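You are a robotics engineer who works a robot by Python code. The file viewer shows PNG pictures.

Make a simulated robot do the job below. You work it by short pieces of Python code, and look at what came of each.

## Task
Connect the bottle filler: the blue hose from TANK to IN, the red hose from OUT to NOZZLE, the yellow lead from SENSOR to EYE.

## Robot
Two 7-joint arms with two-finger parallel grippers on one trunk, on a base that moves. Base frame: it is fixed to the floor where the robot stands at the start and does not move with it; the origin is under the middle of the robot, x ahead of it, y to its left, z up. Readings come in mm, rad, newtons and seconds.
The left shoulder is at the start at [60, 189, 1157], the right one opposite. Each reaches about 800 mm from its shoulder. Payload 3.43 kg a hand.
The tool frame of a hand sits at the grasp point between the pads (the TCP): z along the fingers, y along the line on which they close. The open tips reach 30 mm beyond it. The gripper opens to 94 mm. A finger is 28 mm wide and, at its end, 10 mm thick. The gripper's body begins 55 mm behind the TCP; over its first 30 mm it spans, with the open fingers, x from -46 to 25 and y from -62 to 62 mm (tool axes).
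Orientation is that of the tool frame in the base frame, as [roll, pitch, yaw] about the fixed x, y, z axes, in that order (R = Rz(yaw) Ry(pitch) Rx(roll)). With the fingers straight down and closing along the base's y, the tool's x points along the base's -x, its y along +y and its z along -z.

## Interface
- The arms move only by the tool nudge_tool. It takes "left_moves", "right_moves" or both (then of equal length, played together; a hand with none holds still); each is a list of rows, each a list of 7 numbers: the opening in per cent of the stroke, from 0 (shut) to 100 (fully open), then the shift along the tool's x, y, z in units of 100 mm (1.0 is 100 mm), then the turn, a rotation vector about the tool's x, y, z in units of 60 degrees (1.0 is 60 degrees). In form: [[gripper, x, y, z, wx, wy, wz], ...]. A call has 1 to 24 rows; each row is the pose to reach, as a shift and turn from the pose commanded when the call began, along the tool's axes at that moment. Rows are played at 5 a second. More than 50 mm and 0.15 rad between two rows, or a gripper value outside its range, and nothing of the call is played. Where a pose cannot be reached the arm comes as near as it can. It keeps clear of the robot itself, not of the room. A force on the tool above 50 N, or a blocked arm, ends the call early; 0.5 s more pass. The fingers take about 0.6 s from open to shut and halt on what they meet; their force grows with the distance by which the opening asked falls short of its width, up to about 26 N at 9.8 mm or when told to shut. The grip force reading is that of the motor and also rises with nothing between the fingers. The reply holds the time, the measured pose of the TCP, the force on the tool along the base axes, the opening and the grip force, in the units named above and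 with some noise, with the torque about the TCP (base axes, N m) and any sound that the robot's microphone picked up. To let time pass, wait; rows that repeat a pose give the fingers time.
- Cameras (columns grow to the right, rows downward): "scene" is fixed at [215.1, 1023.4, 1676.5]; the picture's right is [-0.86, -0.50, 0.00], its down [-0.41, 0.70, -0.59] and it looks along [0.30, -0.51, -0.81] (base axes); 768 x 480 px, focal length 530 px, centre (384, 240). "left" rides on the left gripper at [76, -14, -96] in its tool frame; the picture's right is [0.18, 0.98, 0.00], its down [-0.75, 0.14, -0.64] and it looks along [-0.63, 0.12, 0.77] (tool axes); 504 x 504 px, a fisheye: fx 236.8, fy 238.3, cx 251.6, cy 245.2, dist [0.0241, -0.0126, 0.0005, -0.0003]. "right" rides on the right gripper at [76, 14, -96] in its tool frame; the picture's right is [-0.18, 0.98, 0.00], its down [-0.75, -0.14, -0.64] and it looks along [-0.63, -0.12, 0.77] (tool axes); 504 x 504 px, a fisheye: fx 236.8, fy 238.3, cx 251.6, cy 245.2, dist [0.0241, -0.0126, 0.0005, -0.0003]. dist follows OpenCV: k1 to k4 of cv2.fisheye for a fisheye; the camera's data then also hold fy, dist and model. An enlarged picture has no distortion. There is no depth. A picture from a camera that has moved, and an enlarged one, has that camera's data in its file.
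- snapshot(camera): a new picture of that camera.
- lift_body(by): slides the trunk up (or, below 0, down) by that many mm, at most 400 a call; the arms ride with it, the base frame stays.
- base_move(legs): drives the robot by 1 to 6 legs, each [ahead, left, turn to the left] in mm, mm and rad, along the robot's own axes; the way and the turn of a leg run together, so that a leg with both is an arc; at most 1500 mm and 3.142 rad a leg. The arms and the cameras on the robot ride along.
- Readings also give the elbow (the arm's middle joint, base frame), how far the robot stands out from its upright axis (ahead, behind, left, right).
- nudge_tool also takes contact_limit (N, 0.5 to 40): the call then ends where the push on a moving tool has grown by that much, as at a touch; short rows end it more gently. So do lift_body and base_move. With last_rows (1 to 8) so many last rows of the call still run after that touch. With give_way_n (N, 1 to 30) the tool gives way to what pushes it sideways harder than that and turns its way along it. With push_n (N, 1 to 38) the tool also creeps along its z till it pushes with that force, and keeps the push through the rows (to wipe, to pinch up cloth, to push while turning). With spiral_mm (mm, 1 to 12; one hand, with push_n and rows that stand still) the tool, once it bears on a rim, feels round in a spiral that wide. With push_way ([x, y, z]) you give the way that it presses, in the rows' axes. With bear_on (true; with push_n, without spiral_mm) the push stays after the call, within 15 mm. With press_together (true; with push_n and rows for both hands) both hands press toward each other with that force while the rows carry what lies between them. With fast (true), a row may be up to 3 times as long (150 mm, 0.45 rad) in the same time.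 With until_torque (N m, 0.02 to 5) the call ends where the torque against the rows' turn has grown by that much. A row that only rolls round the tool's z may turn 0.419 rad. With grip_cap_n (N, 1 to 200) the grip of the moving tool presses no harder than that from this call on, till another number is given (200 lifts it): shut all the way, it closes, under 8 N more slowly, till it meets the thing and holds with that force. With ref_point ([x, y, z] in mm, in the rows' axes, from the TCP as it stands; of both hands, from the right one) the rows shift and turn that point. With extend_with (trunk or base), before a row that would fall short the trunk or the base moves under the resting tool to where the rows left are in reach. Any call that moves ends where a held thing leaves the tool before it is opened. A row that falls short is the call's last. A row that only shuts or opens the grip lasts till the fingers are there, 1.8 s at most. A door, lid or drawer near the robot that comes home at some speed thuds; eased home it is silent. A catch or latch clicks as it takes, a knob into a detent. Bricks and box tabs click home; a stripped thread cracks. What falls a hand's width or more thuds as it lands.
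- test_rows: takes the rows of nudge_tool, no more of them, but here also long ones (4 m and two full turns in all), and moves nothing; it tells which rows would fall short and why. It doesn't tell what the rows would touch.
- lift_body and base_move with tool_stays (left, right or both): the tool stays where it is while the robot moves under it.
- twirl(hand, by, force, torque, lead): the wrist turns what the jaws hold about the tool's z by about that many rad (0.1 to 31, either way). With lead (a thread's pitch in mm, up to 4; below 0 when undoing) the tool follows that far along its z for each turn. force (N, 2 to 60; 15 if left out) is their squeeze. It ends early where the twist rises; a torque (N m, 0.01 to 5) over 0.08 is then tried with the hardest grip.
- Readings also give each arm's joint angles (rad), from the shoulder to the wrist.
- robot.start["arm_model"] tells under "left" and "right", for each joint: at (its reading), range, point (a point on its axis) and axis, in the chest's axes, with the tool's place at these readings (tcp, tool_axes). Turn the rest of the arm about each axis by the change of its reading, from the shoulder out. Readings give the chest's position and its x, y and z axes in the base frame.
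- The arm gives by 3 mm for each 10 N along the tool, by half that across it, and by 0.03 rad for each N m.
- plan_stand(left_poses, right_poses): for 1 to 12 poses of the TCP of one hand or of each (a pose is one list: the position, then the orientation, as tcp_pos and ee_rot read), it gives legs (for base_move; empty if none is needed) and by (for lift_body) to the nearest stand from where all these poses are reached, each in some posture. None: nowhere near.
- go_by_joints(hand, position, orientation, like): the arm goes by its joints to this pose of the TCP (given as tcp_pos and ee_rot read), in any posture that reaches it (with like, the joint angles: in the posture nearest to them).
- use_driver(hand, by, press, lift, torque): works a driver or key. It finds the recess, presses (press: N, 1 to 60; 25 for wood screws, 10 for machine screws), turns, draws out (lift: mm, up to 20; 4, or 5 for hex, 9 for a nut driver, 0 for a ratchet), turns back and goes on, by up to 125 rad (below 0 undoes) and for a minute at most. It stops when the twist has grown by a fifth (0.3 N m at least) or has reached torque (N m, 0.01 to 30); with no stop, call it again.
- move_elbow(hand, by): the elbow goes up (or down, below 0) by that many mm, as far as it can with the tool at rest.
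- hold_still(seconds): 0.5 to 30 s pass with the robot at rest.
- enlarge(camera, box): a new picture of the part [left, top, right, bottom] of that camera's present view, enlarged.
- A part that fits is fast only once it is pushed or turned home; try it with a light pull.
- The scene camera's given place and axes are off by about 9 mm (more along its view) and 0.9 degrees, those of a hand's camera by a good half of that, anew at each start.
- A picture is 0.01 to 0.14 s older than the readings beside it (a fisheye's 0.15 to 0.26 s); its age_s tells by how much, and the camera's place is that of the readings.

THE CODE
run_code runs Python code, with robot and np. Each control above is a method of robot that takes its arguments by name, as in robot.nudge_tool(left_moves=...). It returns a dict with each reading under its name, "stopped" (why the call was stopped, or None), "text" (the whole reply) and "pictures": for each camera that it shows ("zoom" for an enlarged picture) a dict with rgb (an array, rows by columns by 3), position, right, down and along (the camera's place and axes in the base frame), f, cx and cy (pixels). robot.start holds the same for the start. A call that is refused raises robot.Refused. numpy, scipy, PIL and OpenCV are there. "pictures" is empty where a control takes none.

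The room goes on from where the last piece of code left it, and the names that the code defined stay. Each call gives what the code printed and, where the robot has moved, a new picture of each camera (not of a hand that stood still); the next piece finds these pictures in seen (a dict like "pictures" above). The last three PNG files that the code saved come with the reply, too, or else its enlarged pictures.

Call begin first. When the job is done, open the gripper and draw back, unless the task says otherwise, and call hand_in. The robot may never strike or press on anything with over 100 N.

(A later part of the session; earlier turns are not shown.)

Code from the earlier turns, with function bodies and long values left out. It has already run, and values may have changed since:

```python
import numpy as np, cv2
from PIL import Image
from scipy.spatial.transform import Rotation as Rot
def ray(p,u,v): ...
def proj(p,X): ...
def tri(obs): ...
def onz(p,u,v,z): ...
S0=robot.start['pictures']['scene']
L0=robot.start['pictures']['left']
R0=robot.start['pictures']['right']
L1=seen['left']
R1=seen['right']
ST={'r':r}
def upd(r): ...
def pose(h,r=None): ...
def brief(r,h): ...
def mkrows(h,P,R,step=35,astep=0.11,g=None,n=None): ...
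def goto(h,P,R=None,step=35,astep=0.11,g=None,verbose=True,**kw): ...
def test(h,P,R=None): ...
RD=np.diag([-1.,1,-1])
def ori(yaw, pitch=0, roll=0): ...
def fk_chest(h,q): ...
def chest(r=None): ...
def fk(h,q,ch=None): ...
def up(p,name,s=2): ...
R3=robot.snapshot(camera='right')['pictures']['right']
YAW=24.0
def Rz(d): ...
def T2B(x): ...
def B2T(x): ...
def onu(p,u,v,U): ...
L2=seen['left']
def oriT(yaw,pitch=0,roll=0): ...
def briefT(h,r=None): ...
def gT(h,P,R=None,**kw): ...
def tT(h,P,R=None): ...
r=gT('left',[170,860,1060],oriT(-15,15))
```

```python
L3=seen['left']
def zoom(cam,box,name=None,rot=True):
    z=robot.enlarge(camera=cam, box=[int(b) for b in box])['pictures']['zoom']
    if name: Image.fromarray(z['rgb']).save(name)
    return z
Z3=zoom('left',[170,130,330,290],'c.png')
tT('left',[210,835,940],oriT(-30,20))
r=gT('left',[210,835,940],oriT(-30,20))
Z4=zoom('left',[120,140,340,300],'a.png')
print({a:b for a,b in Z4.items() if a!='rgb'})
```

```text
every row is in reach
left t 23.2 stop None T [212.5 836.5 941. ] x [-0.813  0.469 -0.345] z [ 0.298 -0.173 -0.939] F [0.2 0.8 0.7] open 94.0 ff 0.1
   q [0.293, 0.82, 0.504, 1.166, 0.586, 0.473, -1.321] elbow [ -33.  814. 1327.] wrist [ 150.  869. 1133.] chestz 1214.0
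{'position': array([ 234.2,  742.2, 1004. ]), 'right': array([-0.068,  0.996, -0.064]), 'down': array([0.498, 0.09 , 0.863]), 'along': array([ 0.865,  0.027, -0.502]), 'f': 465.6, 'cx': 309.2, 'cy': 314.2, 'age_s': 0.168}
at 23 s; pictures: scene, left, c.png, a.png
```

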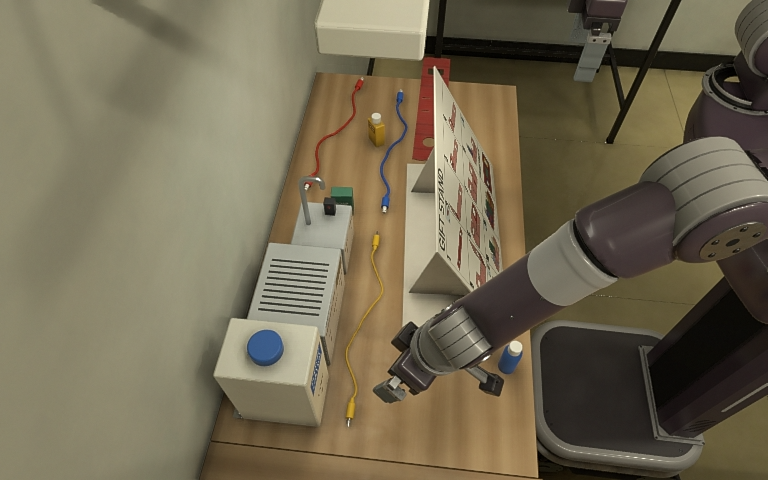

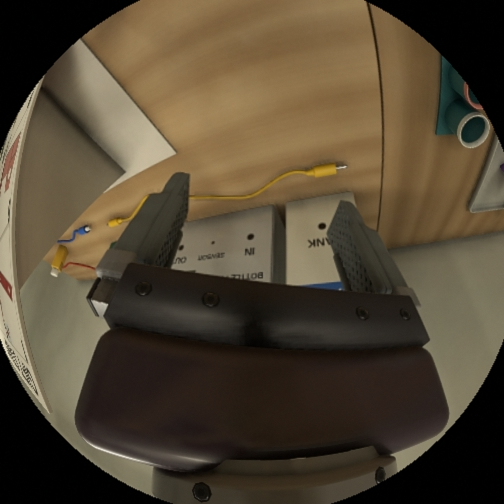

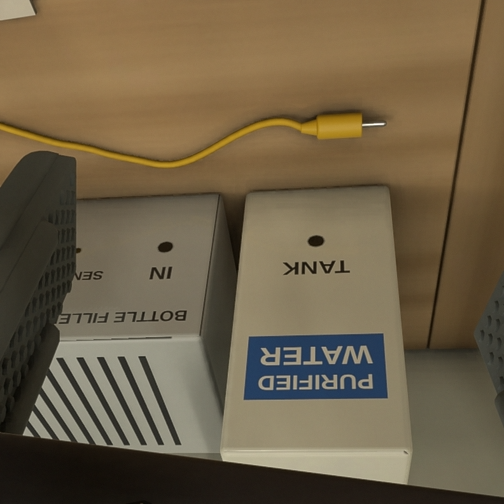

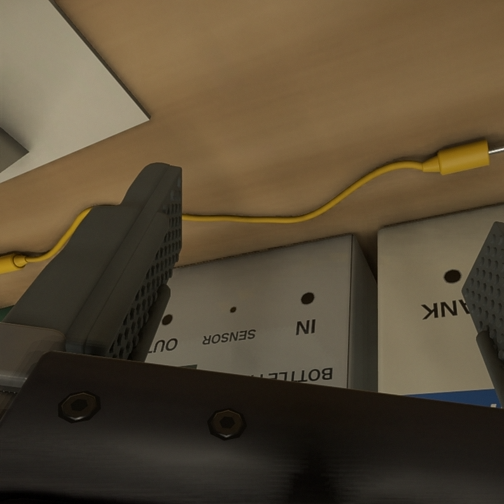

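```python
L4=seen['left']
tT('left',[245,800,930],oriT(-58,32))
r=gT('left',[245,800,930],oriT(-58,32))
Z5=zoom('left',[180,150,340,290],'a.png')
Z5b=zoom('left',[190,190,260,260],'b.png')
```

```text
every row is in reach
left t 25.4 stop None T [243.5 798.5 929.9] x [-0.452  0.719 -0.527] z [ 0.284 -0.444 -0.85 ] F [ 0.5 -0.2 -0.5] open 94.0 ff 0.0
   q [0.311, 1.016, 0.492, 0.864, 0.801, 0.791, -1.906] elbow [ -19.  823. 1274.] wrist [ 184.  889. 1103.] chestz 1214.4
at 25 s; pictures: scene, left, a.png, b.png
```

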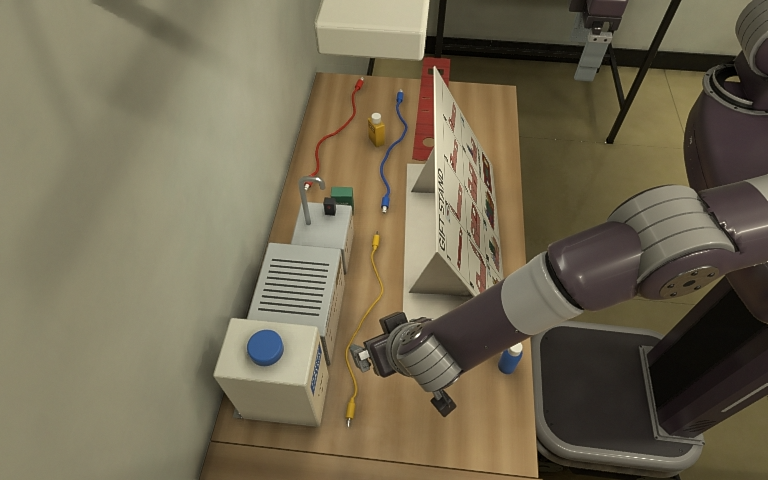

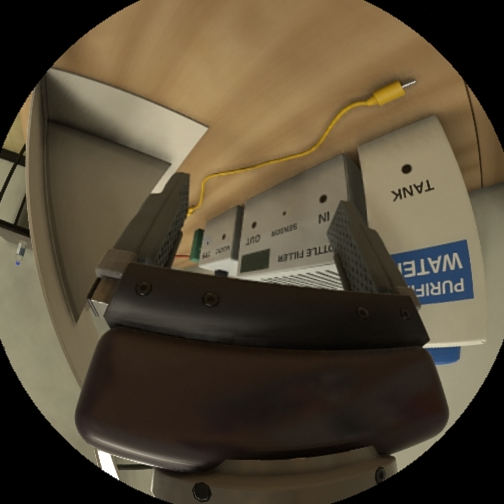

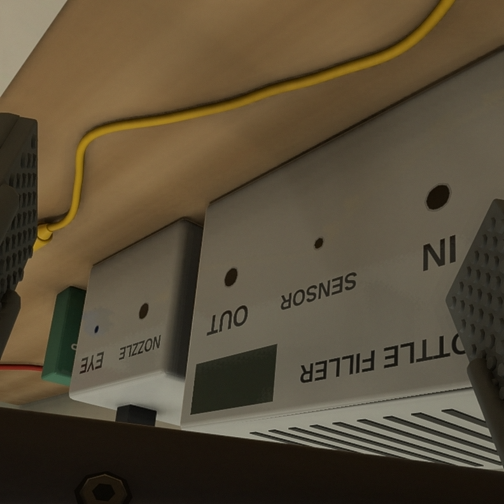

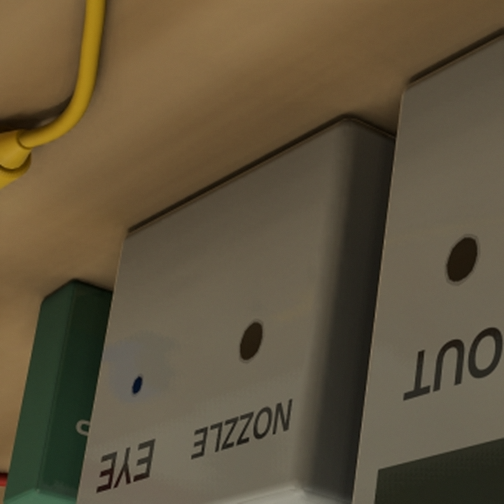

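```python
L5=seen['left']
def tT3(name,obs):
    X,e=tri(obs); print(name,B2T(X).round(1),e); return B2T(X)
tT3('TANK',[(Z3,315.5,240.5),(Z4,452,276),(L5,406,169)])
tT3('IN',[(Z3,165.5,246.5),(Z4,307,298),(Z5,437,196.5)])
tT3('SENSOR',[(Z4,233,309.5),(Z5,318.5,243)])
tT3('OUT',[(Z4,167,319),(Z5,231,276.5)])
tT3('ytip',[(Z3,385,124),(L4,347,166),(L5,416,82)])
tT3('signcorner',[(L3,180,132),(Z4,149,119),(L5,209,128)])
tT3('tank bl',[(Z3,389,186),(L4,352,192),(L5,436,115)])
tT3('pump bl',[(Z3,219,194),(Z4,352,233),(L5,343,154)])
tT3('tank top l',[(Z3,410,452),(L5,485,343)])
for U in (335,340,345):
  print(U,[onu(Z5,*p,U).round(1) for p in [(437,196.5),(318.5,243),(231,276.5),(143.5,310.5),(96,329)]])
print(onu(Z5,181,427,340),onu(Z5,71,398,340),onu(Z5,208,203,340),onu(Z5,92,264,340))
```

```text
TANK [336.1 869.1 853.9] [2.3, 1.3, 1.8]
IN [340.1 782.8 852.1] [0.7, 1.2, 0.8]
SENSOR [347.  726.1 848.1] [1.0, 1.0]
OUT [351.3 669.4 845.6] [1.2, 1.2]
ytip [296.4 907.1 807.7] [3.1, 1.5, 3.5]
signcorner [231.5 730.3 800. ] [1.4, 1.2, 2.6]
tank bl [338.4 912.2 808.1] [3.3, 1.5, 2.4]
pump bl [337.  811.4 810.7] [0.9, 2.1, 1.8]
tank top l [344.7 911.  985.4] [2.5, 2.5]
335 [array([335. , 786.2, 856.5]), array([335. , 737.6, 857.5]), array([335. , 689.9, 858.2]), array([335. , 626.6, 859.3]), array([335. , 582.8, 860.1])]
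340 [array([340. , 783. , 853.1]), array([340. , 733. , 854.1]), array([340. , 683.9, 854.8]), array([340. , 618.7, 855.9]), array([340. , 573.5, 856.7])]
345 [array([345. , 779.9, 849.6]), array([345. , 728.4, 850.7]), array([345. , 677.8, 851.4]), array([345. , 610.7, 852.5]), array([345. , 564.2, 853.4])]
[340.    660.775 917.966] [340.    558.275 893.585] [340.    661.606 811.085] [340.   556.04 812.92]
at 25 s; pictures: none, as the robot has not moved
```

```python
# left hand pose when R3 was taken
Ph=np.array([305.2,361.1,1313.0])
def ony(p,u,v,Y):
    o,d=ray(p,u,v); return o+d*(Y-o[1])/d[1]
im=Image.fromarray(R3['rgb']).crop((404,180,504,460)).resize((400,1120),Image.LANCZOS); im.save('a.png')
for n,(u,v),dy in [('tipL',(474,203),-57),('tipR',(501,203),-57),('blk top',(441,282),-20),('blk bot',(441,316),-20),('flange',(444,345),0),('wristctr',(443,398),-40),('wristL',(428,400),0)]:
    X=ony(R3,u,v,Ph[1]+dy)-Ph; print(n,(RD.T@X).round(0))
z=zoom('scene',[340,280,500,430],'b.png')
```

```text
tipL [-12. -57.  30.]
tipR [ 16. -57.  28.]
blk top [-46. -20. -50.]
blk bot [-44. -20. -90.]
flange [ -33.    0. -139.]
wristctr [ -23.  -40. -191.]
wristL [ -39.    0. -232.]
at 25 s; pictures: a.png, b.png
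```

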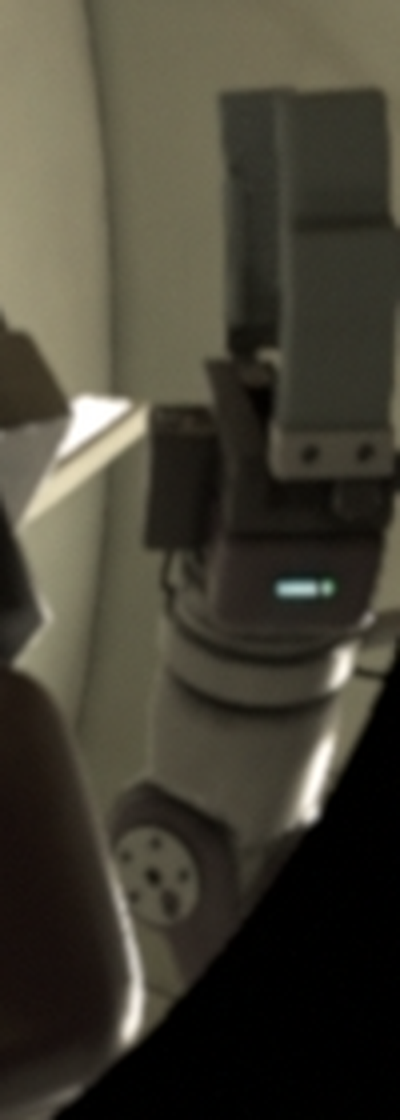

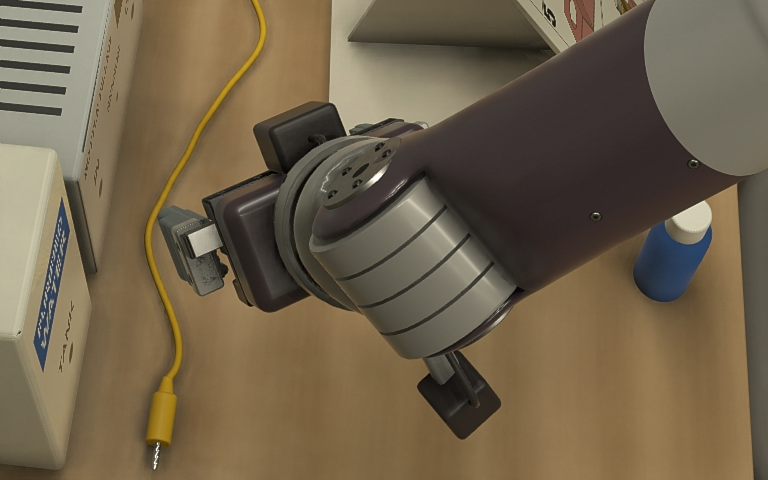

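```python
from scipy import ndimage as ndi
PORT={'TANK':np.array([338,869,853.]),'IN':np.array([339,783,853.]),'SENSOR':np.array([340,733,854.]),'OUT':np.array([340,684,854.5]),'NOZZLE':np.array([340,619,855.5]),'EYE':np.array([340,573.5,856.])}
PR={'TANK':4,'IN':4,'SENSOR':2,'OUT':4,'NOZZLE':4,'EYE':2}
def zoom_at(cam,p,X,half=42):
    u,v=proj(p,X); H,W=p['rgb'].shape[:2]
    u=np.clip(u,half,W-half); v=np.clip(v,half,H-half)
    return zoom(cam,[u-half,v-half,u+half,v+half])
def blob(z,X,rmm):
    u,v=proj(z,X); g=z['rgb'].astype(float).mean(2)
    dist=np.linalg.norm(X-z['position']); rp=rmm*z['f']/dist
    bg=ndi.median_filter(g[::4,::4],size=int(max(9,rp*1.5))|1); bg=cv2.resize(bg,(g.shape[1],g.shape[0]))
    m=ndi.gaussian_filter(g,0.8)<0.66*bg
    lab,n=ndi.label(m); best=None
    for i in range(1,n+1):
        ys,xs=np.nonzero(lab==i); a=len(xs)
        if a<0.2*np.pi*rp**2 or a>2.2*np.pi*rp**2: continue
        C=np.cov(np.stack([xs,ys])); ell=4*np.pi*np.sqrt(max(np.linalg.det(C),1e-9))
        if a/ell<0.96: continue
        d=np.hypot(xs.mean()-u,ys.mean()-v)*dist/z['f']
        if d<10 and (best is None or d<best[2]): best=(xs.mean(),ys.mean(),d,2*np.sqrt(np.linalg.eigvalsh(C))*dist/z['f'])
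    return best
OBS=[]
def strip(z): return {a:b for a,b in z.items() if a!='rgb'}
def collect(h,names=None,tiles=None):
    r=upd(robot.hold_still(seconds=0.5))
    p=robot.snapshot(camera=h)['pictures'][h]; P,R=pose(h,r); out=[]
    for n in names or PORT:
        X=T2B(PORT[n]); u,v=proj(p,X)
        if np.hypot(u-252,v-245)>225 or v>285: continue
        z=zoom_at(h,p,X); b=blob(z,X,PR[n])
        if b is not None:
            OBS.append(dict(h=h,n=n,z=strip(z),uv=b[:2],P=P,R=R,t=r['clock'],base=r['robot x, y, heading']))
            out.append((n,round(b[2],1),b[3].round(1).tolist()))
            if tiles is not None:
                im=z['rgb'].copy(); cv2.drawMarker(im,(int(round(b[0])),int(round(b[1]))),(255,0,0),cv2.MARKER_CROSS,14,1)
                x0=int(np.clip(b[0]-60,0,384)); y0=int(np.clip(b[1]-60,0,384)); t=im[y0:y0+120,x0:x0+120].copy()
                cv2.putText(t,n,(2,12),0,0.4,(255,255,0),1); tiles.append(t)
    print(out); return p
def sheet(tiles,name,w=8):
    t=list(tiles); 
    while len(t)%w: t.append(np.zeros_like(t[0]))
    Image.fromarray(np.vstack([np.hstack(t[i:i+w]) for i in range(0,len(t),w)])).save(name)
tiles=[]
collect('left',tiles=tiles)
for P,o in [([220,830,900],(-30,25)),([235,845,880],(0,25)),([240,850,900],(25,15)),([190,850,980],(-10,25))]:
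    tT('left',P,oriT(*o)); gT('left',P,oriT(*o)); collect('left',tiles=tiles)
sheet(tiles,'a.png')
```

```text
[('IN', np.float64(1.5), [3.3, 4.9]), ('SENSOR', np.float64(0.7), [1.4, 2.3]), ('OUT', np.float64(0.6), [2.4, 4.2]), ('NOZZLE', np.float64(0.5), [2.1, 4.2]), ('EYE', np.float64(0.8), [1.0, 2.2])]
every row is in reach
left t 27.3 stop None T [219.2 829.7 899.1] x [-0.781  0.456 -0.427] z [ 0.368 -0.217 -0.904] F [ 0.5 -1.2  0.1] open 94.0 ff 0.1
   q [0.305, 0.901, 0.6, 1.044, 0.867, 0.429, -1.602] elbow [ -28.  818. 1290.] wrist [ 144.  873. 1085.] chestz 1214.5
[('IN', np.float64(3.4), [3.7, 4.4]), ('SENSOR', np.float64(5.1), [1.8, 2.3]), ('OUT', np.float64(5.9), [3.1, 4.6])]
every row is in reach
left t 29.2 stop None T [237.  844.4 879.5] x [-0.91  -0.002 -0.415] z [ 0.415  0.003 -0.91 ] F [0.8 0.5 0.3] open 94.0 ff 0.0
   q [0.239, 1.042, 0.367, 1.215, 0.784, 0.136, -0.993] elbow [  -9.  803. 1286.] wrist [ 150.  842. 1068.] chestz 1214.5
[('TANK', np.float64(7.3), [4.3, 4.7])]
every row is in reach
left t 31.0 stop None T [239.3 851.2 899. ] x [-0.873 -0.412 -0.26 ] z [ 0.235  0.111 -0.966] F [ 0.6 -0.1  0.1] open 94.0 ff 0.0
   q [0.192, 1.258, -0.099, 1.344, -0.171, 0.386, 0.4] elbow [   5.  792. 1295.] wrist [ 191.  828. 1099.] chestz 1214.5
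[('TANK', np.float64(8.1), [3.8, 4.8])]
every row is in reach
left t 33.1 stop None T [190.7 850.4 982.4] x [-0.889  0.157 -0.43 ] z [ 0.424 -0.074 -0.903] F [ 0.3 -0.3  0.3] open 94.0 ff 0.0
   q [0.316, 0.773, 0.213, 1.649, 1.1, 0.23, -1.539] elbow [ -51.  814. 1387.] wrist [ 103.  865. 1168.] chestz 1214.5
[('TANK', np.float64(3.3), [3.9, 4.8]), ('IN', np.float64(2.6), [3.7, 4.7]), ('OUT', np.float64(6.9), [3.8, 5.3])]
at 34 s; pictures: scene, left, a.png
```

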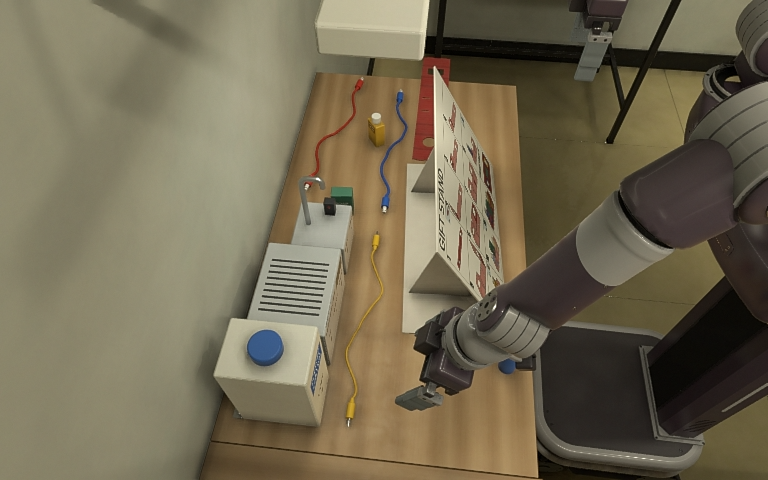

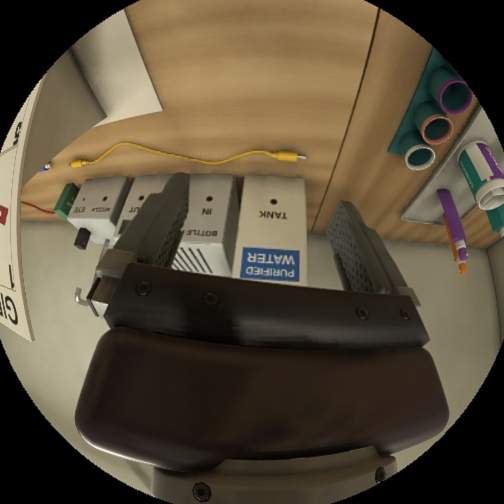

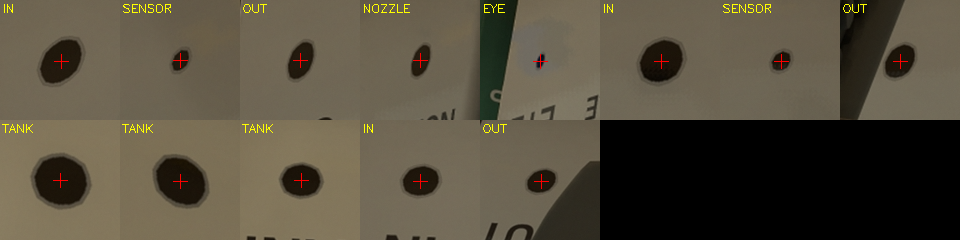

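```python
from scipy.optimize import least_squares
CAL={'left':np.zeros(6),'right':np.zeros(6),'scene':np.zeros(6)}
def corr(p,c):
    q=dict(p); A=np.array([p['right'],p['down'],p['along']],float).T
    U,_,Vt=np.linalg.svd(A); A=U@Vt
    q['position']=np.array(p['position'],float)+A@c[:3]
    A2=A@Rot.from_rotvec(c[3:]).as_matrix()
    q['right'],q['down'],q['along']=A2.T
    return q
def C(p,cam): return corr(p,CAL[cam])
for z,n,uv in [(Z3,'TANK',(315.5,240.5)),(Z3,'IN',(165.5,246.5)),(Z4,'IN',(307,298)),(Z4,'SENSOR',(233,309.5)),(Z4,'OUT',(167,319)),(Z4,'TANK',(452,276))]:
    OBS.append(dict(h='left',n=n,z=strip(z),uv=uv,t=0))
def ba(obs,cams=('left',),verbose=True,sig=0.5):
    names=sorted(set(o['n'] for o in obs))
    x0=np.concatenate([CAL[c] for c in cams]+[PORT[n] for n in names])
    def res(x,prior=True):
        out=[]
        for o in obs:
            c=x[6*cams.index(o['h']):][:6] if o['h'] in cams else CAL[o['h']]
            X=T2B(x[6*len(cams)+3*names.index(o['n']):][:3])
            z=corr(o['z'],c); d=np.linalg.norm(X-z['position'])
            out+=list((proj(z,X)-np.array(o['uv']))*d/z['f']/sig)
        if prior:
            for i in range(len(cams)): out+=list(x[6*i:6*i+3]/4)+list(x[6*i+3:6*i+6]/0.007)
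            for i,n in enumerate(names): out+=list((x[6*len(cams)+3*i:][:3]-PORT[n])/30)
        return np.array(out)
    s=least_squares(res,x0,x_scale='jac',loss='soft_l1')
    cov=np.linalg.inv(s.jac.T@s.jac); sd=np.sqrt(np.diag(cov))
    if verbose:
        for i,c in enumerate(cams): print(c,s.x[6*i:6*i+6].round(4),sd[6*i:6*i+6].round(4))
        for i,n in enumerate(names): print(n,s.x[6*len(cams)+3*i:][:3].round(1),sd[6*len(cams)+3*i:][:3].round(1))
        e=res(s.x,False).reshape(-1,2)*sig
        print('rms',np.sqrt((e**2).mean()))
        if verbose>1:
            for o,ee in zip(obs,e): print(o['n'],o['t'],ee.round(2))
    return {c:s.x[6*i:6*i+6] for i,c in enumerate(cams)},{n:s.x[6*len(cams)+3*i:][:3] for i,n in enumerate(names)}
c,pp=ba(OBS,verbose=2)
```

```text
left [-2.035  0.215 -1.396  0.005 -0.005 -0.02 ] [1.597 3.041 1.382 0.004 0.004 0.005]
EYE [337.2 571.7 856.9] [13.7 25.3  9.4]
IN [346.7 775.5 844.3] [1.6 2.2 2.8]
NOZZLE [336.9 617.  855.8] [15.1 24.1 10.5]
OUT [352.1 663.6 844. ] [2.3 2.1 2.8]
SENSOR [350.4 718.9 843.5] [2.5 2.9 2.9]
TANK [345.9 865.8 841.5] [1.5 2.2 3.1]
rms 0.23748255742522317
IN 25.9 [-0.11 -0.09]
SENSOR 25.9 [-0.04  0.19]
OUT 25.9 [-0.13  0.39]
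NOZZLE 25.9 [0. 0.]
EYE 25.9 [ 0. -0.]
IN 27.8 [0.01 0.09]
SENSOR 27.8 [ 0.12 -0.04]
OUT 27.8 [ 0.1  -0.12]
TANK 29.7 [-0.13 -0.01]
TANK 31.5 [0.13 0.65]
TANK 33.6 [-0.77 -0.36]
IN 33.6 [-0.33 -0.05]
OUT 33.6 [-0.05 -0.27]
TANK 0 [-0.05  0.2 ]
IN 0 [0.09 0.01]
IN 0 [0.35 0.03]
SENSOR 0 [-0.04 -0.14]
OUT 0 [0.19 0.1 ]
TANK 0 [ 0.37 -0.35]
at 34 s; pictures: none, as the robot has not moved
```

```python
CAL.update(c); PORT.update(pp); PORT['NOZZLE']=np.array([354,597,844.]); PORT['EYE']=np.array([355,548,844.])
def blob(z,X,rmm,tol=10):
    u,v=proj(z,X); g=z['rgb'].astype(float).mean(2)
    dist=np.linalg.norm(X-z['position']); rp=rmm*z['f']/dist
    bg=ndi.median_filter(g[::4,::4],size=int(max(9,rp*1.5))|1); bg=cv2.resize(bg,(g.shape[1],g.shape[0]))
    m=ndi.gaussian_filter(g,0.8)<0.66*bg
    lab,n=ndi.label(m); best=None
    for i in range(1,n+1):
        ys,xs=np.nonzero(lab==i); a=len(xs)
        if a<0.2*np.pi*rp**2 or a>2.2*np.pi*rp**2: continue
        Cv=np.cov(np.stack([xs,ys])); ell=4*np.pi*np.sqrt(max(np.linalg.det(Cv),1e-9))
        if a/ell<0.97: continue
        d=np.hypot(xs.mean()-u,ys.mean()-v)*dist/z['f']
        if d<tol and (best is None or d<best[2]): best=(xs.mean(),ys.mean(),d,2*np.sqrt(np.linalg.eigvalsh(Cv))*dist/z['f'])
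    return best
def collect(h,names=None,tiles=None,still=True):
    r=upd(robot.hold_still(seconds=0.5)) if still else ST['r']
    p=robot.snapshot(camera=h)['pictures'][h]; P,R=pose(h,r); out=[]
    for n in names or PORT:
        X=T2B(PORT[n]); u,v=proj(C(p,h),X)
        if np.hypot(u-252,v-245)>225 or v>285: continue
        z=zoom_at(h,C(p,h),X); b=blob(C(z,h),X,PR[n])
        if b is not None:
            OBS.append(dict(h=h,n=n,z=strip(z),uv=b[:2],P=P,R=R,t=r['clock'],base=r['robot x, y, heading']))
            out.append((n,round(float(b[2]),1),b[3].round(1).tolist()))
            if tiles is not None:
                im=z['rgb'].copy(); cv2.drawMarker(im,(int(round(b[0])),int(round(b[1]))),(255,0,0),cv2.MARKER_CROSS,14,1)
                x0=int(np.clip(b[0]-60,0,384)); y0=int(np.clip(b[1]-60,0,384)); t=im[y0:y0+120,x0:x0+120].copy()
                cv2.putText(t,n,(2,12),0,0.4,(255,255,0),1); tiles.append(t)
    print(out); return p
tiles=[]
for P,o in [([200,840,990],(-35,20,0)),([230,850,930],(-15,25,-25)),([250,830,890],(-20,35,-30)),([250,860,900],(-75,25,0)),([240,880,920],(-45,10,-15)),([210,880,950],(-20,5,20))]:
    tT('left',P,oriT(*o)); r=gT('left',P,oriT(*o)); 
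    if r['stopped']: break
    collect('left',tiles=tiles)
sheet(tiles,'a.png')
c,pp=ba(OBS,verbose=2)
```

```text
every row is in reach
left t 35.0 stop None T [198.9 841.4 988.5] x [-0.77   0.542 -0.337] z [ 0.274 -0.196 -0.941] F [0.1 0.5 0.2] open 94.0 ff 0.1
   q [0.321, 0.909, 0.04, 1.539, 0.583, 0.518, -1.426] elbow [ -39.  819. 1377.] wrist [ 143.  880. 1183.] chestz 1214.6
[('TANK', 1.0, [3.9, 5.6]), ('IN', 0.8, [3.3, 4.8]), ('SENSOR', 0.9, [1.6, 2.4]), ('OUT', 0.7, [3.0, 4.8])]
every row is in reach
left t 37.3 stop None T [230.6 851.6 930.7] x [-0.922  0.066 -0.381] z [ 0.306 -0.48  -0.822] F [-0.4  0.1 -0.8] open 94.0 ff 0.1
   q [0.431, 1.25, -0.002, 1.187, 0.873, 0.829, -1.248] elbow [ -16.  863. 1282.] wrist [ 167.  948. 1099.] chestz 1214.6
[('TANK', 3.4, [4.1, 5.1]), ('IN', 3.4, [3.6, 4.7]), ('SENSOR', 3.6, [1.8, 2.5])]
every row is in reach
left t 38.6 stop None T [249.9 828.1 890.2] x [-0.866  0.005 -0.499] z [ 0.404 -0.58  -0.707] F [-0.4 -0.4  0.2] open 94.0 ff 0.1
   q [0.429, 1.408, 0.024, 1.045, 1.122, 0.881, -1.456] elbow [ -10.  866. 1228.] wrist [ 167.  946. 1036.] chestz 1214.7
[('TANK', 3.8, [4.7, 5.4]), ('IN', 3.8, [3.9, 4.6]), ('SENSOR', 3.9, [1.9, 2.4])]
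left hand would fall short: row 3, 4, 5, 6, 7, 8 (row 3: joint 6 at its end (1 is at the shoulder); short by 4.0 mm and 0.105 rad; another posture of the arm reaches the last pose; with extend_with the robot looks for a place from which the rows are in reach)
left t 40.4 stop None T [249.1 837.1 892.9] x [-0.784  0.305 -0.54 ] z [ 0.299 -0.577 -0.76 ] F [-0.1  0.7  0.5] open 94.0 ff 0.1
   q [0.426, 1.466, -0.026, 0.923, 0.909, 0.967, -1.541] elbow [  -8.  865. 1218.] wrist [ 187.  954. 1049.] chestz 1214.6
[('IN', 3.1, [3.5, 4.6]), ('SENSOR', 3.1, [1.7, 2.3]), ('OUT', 3.5, [3.0, 4.8])]
left hand would fall short: row 1, 2, 3, 4, 5, 6, 7, 8 (row 1: joint 6 at its end (1 is at the shoulder); short by 5.0 mm and 0.052 rad; no clear posture reaches the last pose from here; it does with the base 100.0 mm ahead and 0.0 to the left; it does with the tool turned by [0.244, -0.087, 0.052] rad about the base axes; with extend_with the robot looks for a place from which the rows are in reach)
left t 41.4 stop None T [247.4 838.1 893. ] x [-0.783  0.319 -0.534] z [ 0.295 -0.566 -0.77 ] F [-0.7 -0.3 -0.2] open 94.0 ff 0.0
   q [0.424, 1.457, -0.024, 0.932, 0.894, 0.96, -1.539] elbow [  -8.  864. 1220.] wrist [ 187.  953. 1052.] chestz 1214.6
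[('IN', 2.7, [3.5, 4.6]), ('SENSOR', 2.5, [1.7, 2.4]), ('OUT', 2.8, [3.0, 4.8])]
every row is in reach
left t 44.0 stop None T [210.4 878.2 951.7] x [-0.924  0.372 -0.085] z [ 0.201  0.287 -0.936] F [ 0.4 -0.4  0. ] open 94.0 ff 0.1
   q [0.183, 1.005, 0.086, 1.428, -0.616, 0.435, -0.012] elbow [ -14.  785. 1342.] wrist [ 169.  819. 1143.] chestz 1214.6
[('TANK', 3.7, [3.8, 5.0])]
left [-4.614  4.139 -1.973  0.004 -0.015 -0.006] [0.996 1.068 0.852 0.003 0.003 0.003]
EYE [346.3 541.  851.2] [13.8 26.5  9.5]
IN [347.5 769.7 847.5] [1.2 0.8 0.9]
NOZZLE [346.8 590.  850.3] [15.2 25.1 10.6]
OUT [348.9 658.9 847.9] [1.2 1.4 0.8]
SENSOR [348.4 713.9 847.5] [1.4 1.2 0.9]
TANK [345.7 860.7 847.4] [1.2 0.5 0.9]
rms 0.3801165084856221
IN 25.9 [-0.28 -0.14]
SENSOR 25.9 [-0.32 -0.07]
OUT 25.9 [-0.35 -0.05]
NOZZLE 25.9 [ 0. -0.]
EYE 25.9 [ 0. -0.]
IN 27.8 [ 0.3  -0.31]
SENSOR 27.8 [ 0.34 -0.17]
OUT 27.8 [ 0.24 -0.2 ]
TANK 29.7 [-0.11  0.54]
TANK 31.5 [-0.    0.17]
TANK 33.6 [-0.93 -0.35]
IN 33.6 [-0.99 -0.3 ]
OUT 33.6 [-0.96 -0.57]
TANK 0 [ 0.56 -0.19]
IN 0 [ 0.22 -0.11]
IN 0 [ 0.69 -0.12]
SENSOR 0 [ 0.22 -0.38]
OUT 0 [ 0.38 -0.2 ]
TANK 0 [ 0.85 -0.07]
TANK 35.5 [-0.36  0.61]
IN 35.5 [-0.07  0.53]
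SENSOR 35.5 [-0.03  0.45]
OUT 35.5 [0.25 0.23]
TANK 37.8 [0.09 0.19]
IN 37.8 [-0.18  0.18]
SENSOR 37.8 [-0.3  0.1]
TANK 39.1 [ 0.15 -0.49]
IN 39.1 [ 0.3  -0.43]
SENSOR 39.1 [ 0.37 -0.58]
IN 40.9 [0.09 0.57]
SENSOR 40.9 [0.04 0.55]
OUT 40.9 [0.09 0.76]
IN 41.9 [-0.36  0.36]
SENSOR 41.9 [-0.31  0.11]
OUT 41.9 [-0.15  0.21]
TANK 44.5 [-0.13 -0.13]
at 45 s; pictures: scene, left, a.png
```

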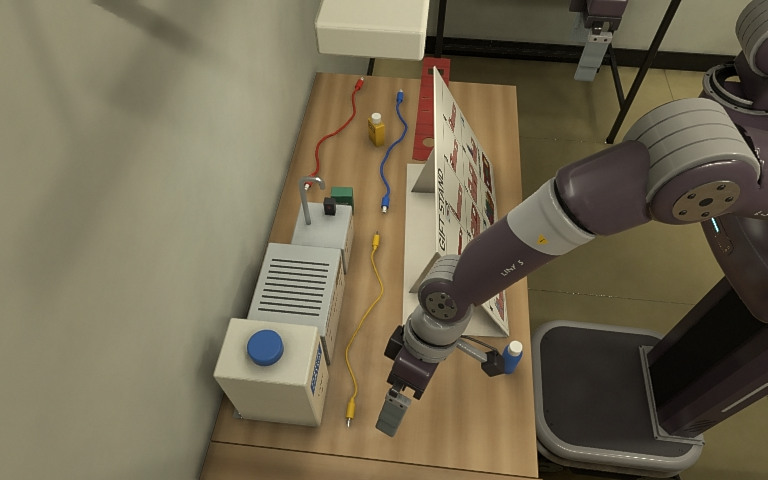

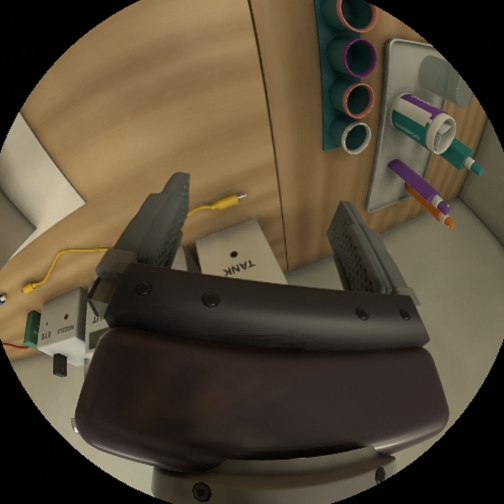

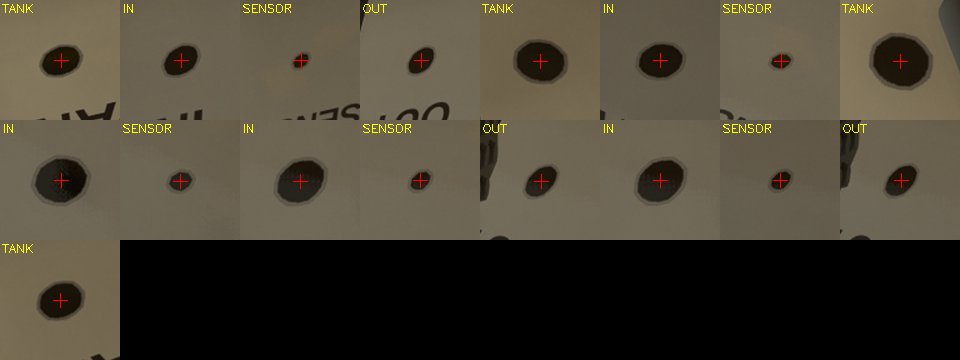

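```python
CAL.update(c); PORT.update(pp)
PB={n:T2B(p) for n,p in PORT.items()}
YAW=24.9; O=np.zeros(3); O=PB['IN']-Rz(YAW)@np.array([345,770,PB['IN'][2]]); print(O)
PORT={n:B2T(p) for n,p in PB.items()}
for o in OBS:
    if o['n'] in('NOZZLE','EYE'): PORT[o['n']]=onu(C(o['z'],'left'),*o['uv'],345)
print(PORT)
L6=seen['left']
cl=lambda p:C(p,'left')
tT3('ytip',[(cl(Z3),385,124),(cl(L4),347,166),(cl(L5),416,82),(cl(L6),246,195)])
tT3('signcorner',[(cl(L3),180,132),(cl(Z4),149,119),(cl(L5),209,128),(cl(L6),85,204)])
tT3('tank bl',[(cl(Z3),389,186),(cl(L4),352,192),(cl(L5),436,115),(cl(L6),256,219)])
tT3('tank top l',[(cl(Z3),410,452),(cl(L5),485,343)])
tT3('pump bl',[(cl(Z3),219,194),(cl(Z4),352,233),(cl(L5),343,154)])
print('pump top r',onu(cl(Z5),181,427,345),'noz top r',onu(cl(Z5),71,398,345),'pump bot r',onu(cl(Z5),208,203,345),'noz bot r',onu(cl(Z5),92,264,345))
tT3('gusset foot',[(cl(L3),134,139),(cl(L4),125,170),(cl(L5),171,162)])
tT3('sign tl',[(cl(L0),452,282),(cl(L1),388,204),(cl(L3),78,258)])
tT3('sign tr',[(cl(L1),183,251),(cl(L2),18,231)])
tT3('sign bl',[(cl(L0),374,114),(cl(L1),340,101),(cl(L3),139,18),(cl(L2),174,135)])
tT3('bluecap',[(cl(L0),424,123),(cl(L1),372,104),(cl(L3),153,9),(cl(L2),188,145)])
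up(L5,'a.png'); up(L4,'b.png')
```

```text
[ 501.606 -104.163    0.   ]
{'TANK': array([344.624, 860.983, 847.421]), 'IN': array([345.   , 770.   , 847.514]), 'SENSOR': array([345.11 , 714.198, 847.528]), 'OUT': array([344.667, 659.129, 847.913]), 'NOZZLE': array([345.   , 584.225, 847.806]), 'EYE': array([345.   , 531.766, 847.821])}
ytip [304.7 901.3 796.4] [0.4, 0.1, 0.7, 0.5]
signcorner [226.8 719.7 798.5] [0.8, 0.6, 0.8, 0.6]
tank bl [344.9 905.3 801.8] [0.3, 1.3, 0.8, 0.6]
tank top l [343.9 904.6 988.6] [0.2, 0.2]
pump bl [346.8 797.6 799. ] [0.2, 0.5, 0.5]
pump top r [345.    633.129 917.055] noz top r [345.    512.94  889.073] pump bot r [345.    631.891 798.391] noz bot r [345.    507.982 797.645]
gusset foot [221.3 631.3 795.7] [3.3, 1.4, 2.1]
sign tl [ 186.   716.2 1062.8] [4.8, 4.8, 1.3]
sign tr [ 208.8  304.2 1066.5] [6.6, 6.6]
sign bl [ 33.6 711.  806.9] [1.0, 1.6, 1.5, 2.2]
bluecap [ 36.4 766.4 880.7] [1.1, 0.4, 1.9, 0.6]
at 45 s; pictures: a.png, b.png
```

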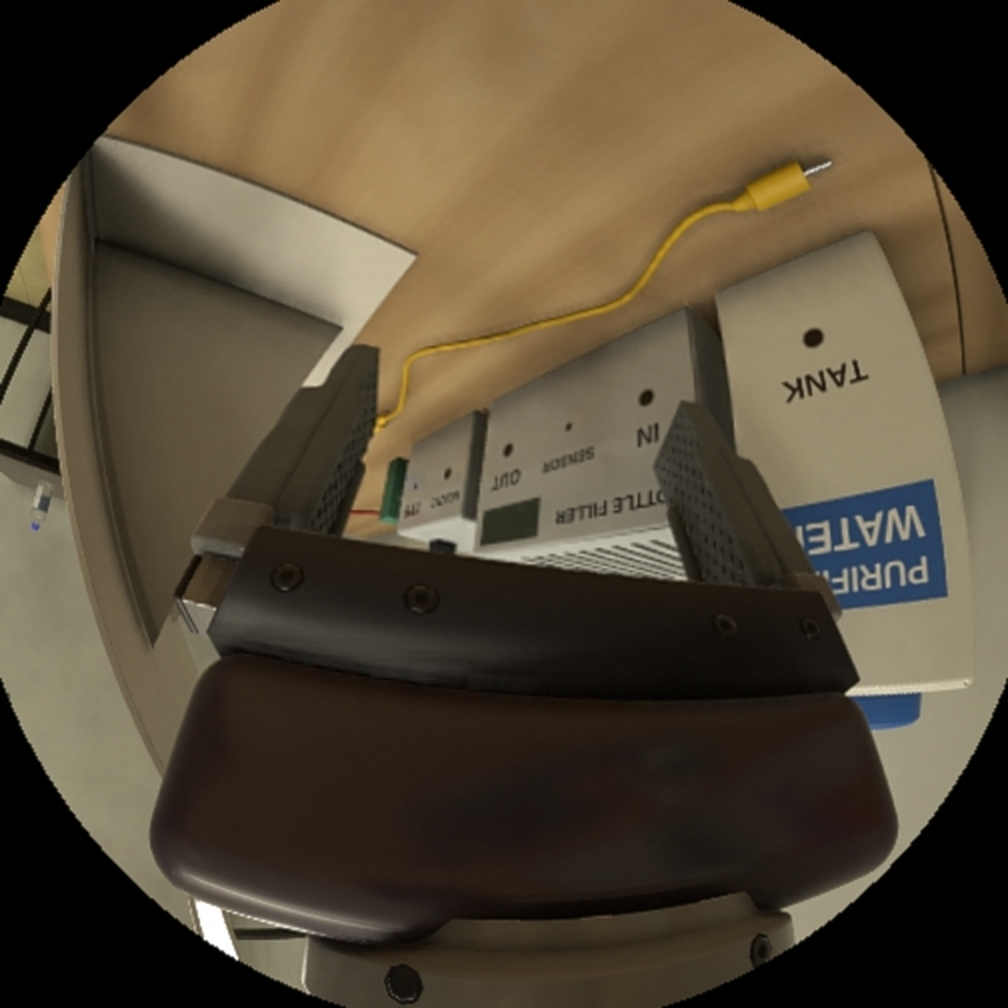

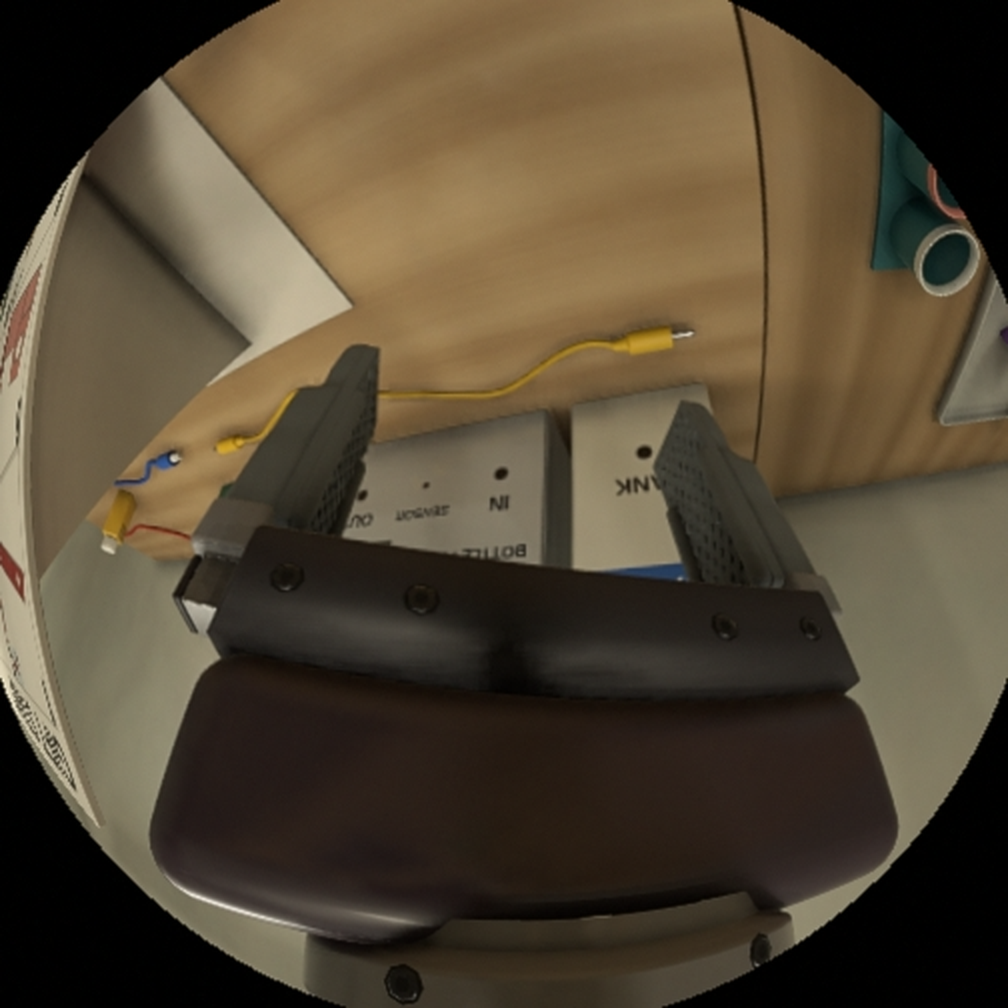

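```python
def onv(p,u,v,V):
    o,d=ray(p,u,v); o=B2T(o); d=Rz(YAW).T@d
    return o+d*(V-o[1])/d[1]
def onzT(p,u,v,z): return B2T(onz(p,u,v,z))
print('gusset top',onv(cl(L5),76,323,631),'gusset front',onv(cl(L5),48,120,631),'sign tl',onv(cl(L4),50,412,716))
# lift the left hand to a clear place so that the scene camera sees all
def gT(h,P,R=None,force=False,**kw):
    if R is None: R=pose(h)[1]
    rows=mkrows(h,T2B(P),R,n=8)
    t=robot.test_rows(**{h+'_moves':[[float(x) for x in rr] for rr in rows]})['text']
    if 'every row is in reach' not in t and not force: raise RuntimeError(t)
    r=goto(h,T2B(P),R,verbose=False,**kw); briefT(h,r)
    if r['stopped'] and not kw.get('contact_limit'): raise RuntimeError(r['stopped'])
    return r
r=gT('left',[120,930,1080],oriT(0,10))
SA=zoom('scene',[200,280,400,440],'a.png')
SB=zoom('scene',[380,240,540,390],'b.png')
SC=zoom('scene',[260,160,420,290],'c.png')
```

```text
gusset top [ 160.202  631.    1006.612] gusset front [ 46.823 631.    805.855] sign tl [ 184.851  716.    1064.9  ]
left t 46.0 stop None T [ 119.6  929.5 1078.8] x [-0.984 -0.001 -0.18 ] z [ 0.18   0.004 -0.984] F [ 0.2 -0.2  0.6] open 94.0 ff 0.2
   q [0.463, 0.618, 0.024, 1.731, 0.133, 0.606, -0.548] elbow [-110.  835. 1451.] wrist [  82.  927. 1281.] chestz 1215.2
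at 46 s; pictures: scene, left, a.png, b.png, c.png
```

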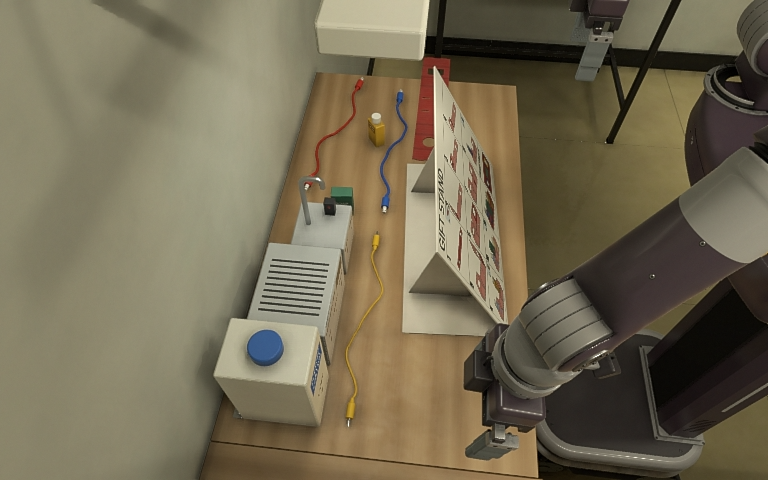

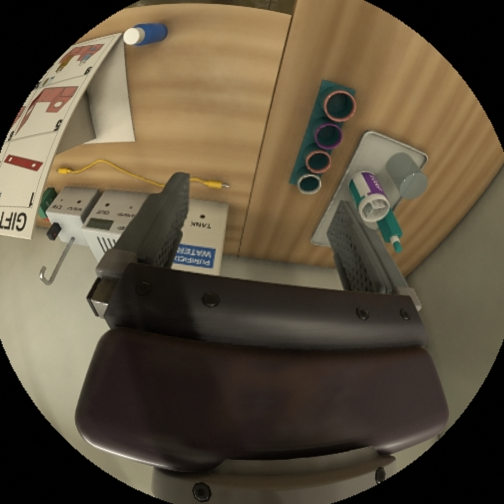

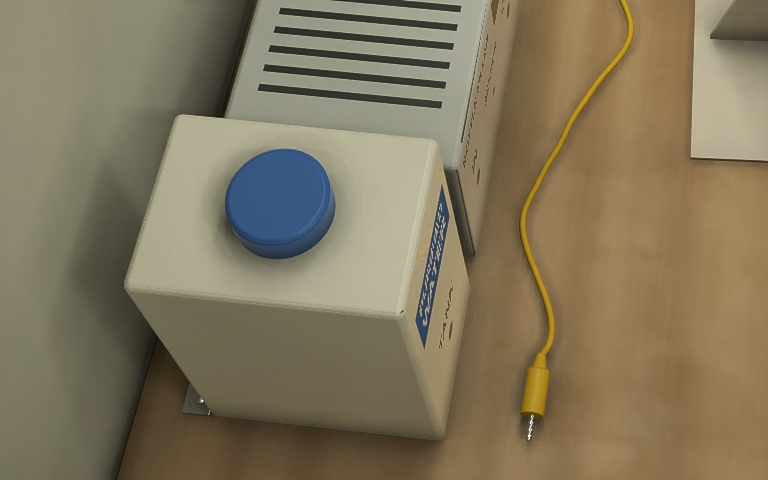

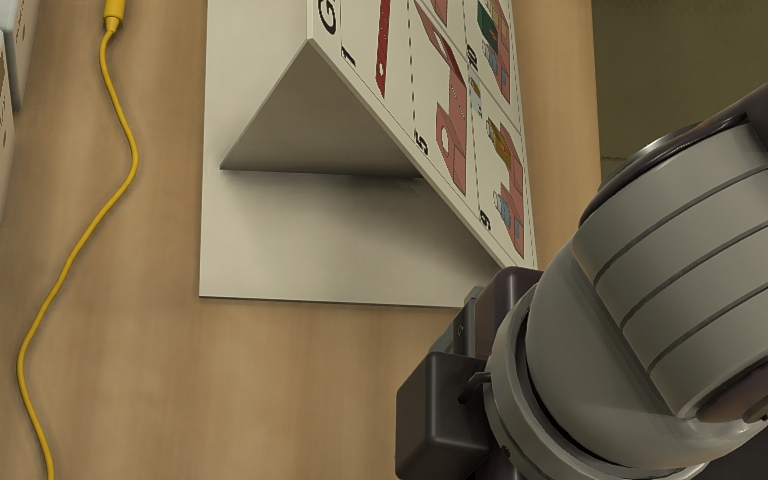

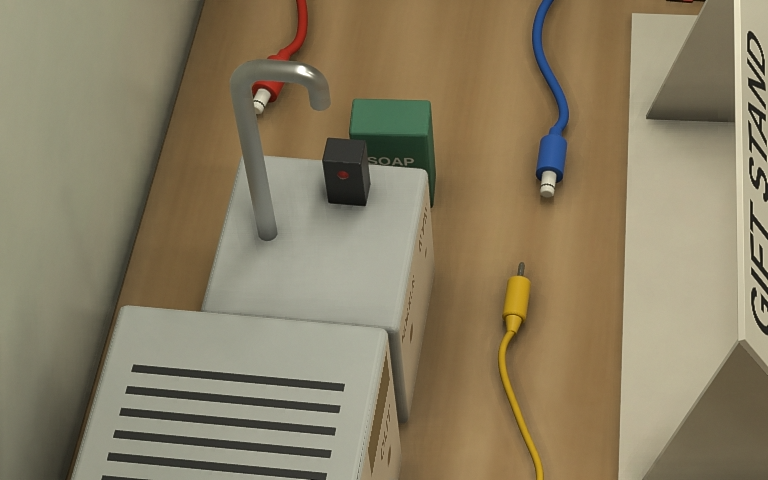

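```python
L7=seen['left']
known=[(SA,450,330,PORT['TANK']),(SA,479,176,PORT['IN']),(SC,390,460,PORT['OUT']),(SC,412,336,PORT['NOZZLE']),
(SA,528.5,440,[304.7,901.3,799]),(SA,691,158,[226.8,719.7,798.5]),(SB,199,296,[226.8,719.7,798.5]),(SA,404,314,[344.5,904.6,988]),(SB,312,40,[185,716,1064]),(SB,220,168,[221.3,631.3,798.5]),(SC,388,330,[345,633,917])]
def f(x):
    out=[]
    for z,u,v,X in known:
        zz=corr(z,x); Xb=T2B(X); out+=list((proj(zz,Xb)-[u,v])*np.linalg.norm(Xb-zz['position'])/zz['f']/1.5)
    return np.array(out+list(x[:3]/8)+list(x[3:]/0.012))
s=least_squares(f,np.zeros(6),x_scale='jac'); CAL['scene']=s.x; print(s.x, (f(s.x)[:-6]*1.5).reshape(-1,2).round(1))
cs=lambda p:C(p,'scene')
ZT=795
pts={'tab_fr':(516,86,ZT),'tab_br':(318,72,ZT),'tab_fl':(538,478,ZT),'tab_bl':(212,441,ZT),'sign_base_fl':(508,335,798),'sign_base_br':(407,164,798),'gusset2':(411,191,798),'signtop r':(435,67,1064),
'y1':(351,410,801),'y2':(376,242,801),'y2tip':(377,231,801),'b1':(386,203,803),'b1tip':(385,213,803),'b2':(400,97,803),'b2tip':(401,90,803),'r1':(359,85,803),'r1tip':(362,78,803),'r2':(311,178,803),'r2tip':(306,189,803),'ybottle':(380,146,ZT),'bbottle':(507,368,ZT),'redstrip_l':(413,159,ZT),'redstrip_r':(423,57,ZT),'soap':(353,215,ZT)}
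for k,(u,v,z) in pts.items(): print(k,onzT(cs(S0),u,v,z).round(0))
tT3('faucet tip',[(cs(SC),320,107),(cl(L7),44,271)])
tT3('faucet top',[(cs(SC),270,66),(cl(L7),44,281)])
tT3('eye top',[(cs(SC),345,150),(cl(L7),52,234)])
print('soap top',onu(cs(SC),432,134,345),onu(cs(SC),430,101,345), onu(cs(SC),432,134,350))
print('lamp',tT3('lamp',[(cs(S0),424,60),(R3,441,282)]))
```

```text
[ -1.1     1.868 -13.799  -0.009  -0.007  -0.013] [[ 1.5  1.3]
 [ 0.5  1.2]
 [ 0.7 -0.8]
 [ 0.5 -0.2]
 [-5.1  1.6]
 [-0.4 -0.8]
 [-0.1 -0.4]
 [ 1.7  0.9]
 [-0.7 -3.1]
 [ 0.4 -2.8]
 [ 1.1  3.2]]
tab_fr [ -8. -21. 795.]
tab_br [519. -22. 795.]
tab_fl [ -7. 944. 795.]
tab_bl [518. 945. 795.]
sign_base_fl [ 33. 704. 798.]
sign_base_br [253. 294. 798.]
gusset2 [237. 376. 798.]
signtop r [ 210.  293. 1064.]
y1 [299. 872. 801.]
y2 [298. 524. 801.]
y2tip [299. 496. 801.]
b1 [288. 420. 803.]
b1tip [288. 448. 803.]
b2 [290.  67. 803.]
b2tip [290.  39. 803.]
r1 [400.  31. 803.]
r1tip [397.   1. 803.]
r2 [463. 366. 803.]
r2tip [468. 399. 803.]
ybottle [322. 240. 795.]
bbottle [ 36. 767. 795.]
redstrip_l [241. 274. 795.]
redstrip_r [ 243. -119.  795.]
soap [356. 455. 795.]
faucet tip [ 382.1  566.6 1004. ] [1.1, 1.1]
faucet top [ 407.3  554.  1014.1] [0.1, 0.1]
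eye top [387.8 520.4 912.9] [2.8, 2.8]
soap top [345.    495.747 905.965] [345.    494.953 930.999] [350.    470.451 875.929]
lamp [ 219.2  896.2 1503.4] [1.3, 1.3]
lamp [ 219.208  896.232 1503.391]
at 46 s; pictures: none, as the robot has not moved
```

```python
def projN(p,X):
    d=X-p['position']; x,y,z=d@p['right'],d@p['down'],d@p['along']
    fx=p['f']; fy=p.get('fy',fx)
    if p.get('model')=='fisheye':
        r=np.hypot(x,y)+1e-9; t=np.arctan2(r,z); k=p['dist']
        td=t*(1+k[0]*t**2+k[1]*t**4+k[2]*t**6+k[3]*t**8)
        return p['cx']+fx*td*x/r,p['cy']+fy*td*y/r
    z=np.where(z>1,z,1e-6)
    return p['cx']+fx*x/z,p['cy']+fy*y/z
def ortho(p,ur,vr,z,s=1.0,grid=50,name=None):
    # picture: up = +u, left = +v ; s px per mm
    us=ur[1]-np.arange(int((ur[1]-ur[0])*s))/s; vs=vr[1]-np.arange(int((vr[1]-vr[0])*s))/s
    U,V=np.meshgrid(us,vs,indexing='ij'); X=np.stack([U,V,np.full_like(U,z)],-1)@Rz(YAW).T+O
    a,b=projN(p,X); im=cv2.remap(p['rgb'],a.astype(np.float32),b.astype(np.float32),cv2.INTER_CUBIC)
    ov=im.copy()
    if grid:
        for u in np.arange(np.ceil(ur[0]/grid)*grid,ur[1],grid):
            y=int(round((ur[1]-u)*s)); cv2.line(ov,(0,y),(im.shape[1],y),(0,255,255),1)
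        for v in np.arange(np.ceil(vr[0]/grid)*grid,vr[1],grid):
            x=int(round((vr[1]-v)*s)); cv2.line(ov,(x,0),(x,im.shape[0]),(0,255,255),1)
        im=cv2.addWeighted(im,0.75,ov,0.25,0)
        for u in np.arange(np.ceil(ur[0]/grid)*grid,ur[1],grid): cv2.putText(im,str(int(u)),(2,int(round((ur[1]-u)*s))-2),0,0.38,(255,255,255),1)
        for v in np.arange(np.ceil(vr[0]/grid)*grid,vr[1],grid): cv2.putText(im,str(int(v)),(int(round((vr[1]-v)*s))+2,im.shape[0]-4),0,0.38,(255,255,255),1)
    if name: Image.fromarray(im).save(name)
    return im
ortho(cl(L2),(-300,520),(600,1600),ZT,1.0,100,'a.png')
ortho(cs(S0),(-50,550),(-50,1000),ZT+5,1.0,100,'b.png')
ortho(cl(L7),(-50,520),(500,1400),ZT,1.0,100,'c.png');
```

```text
at 46 s; pictures: a.png, b.png, c.png
```

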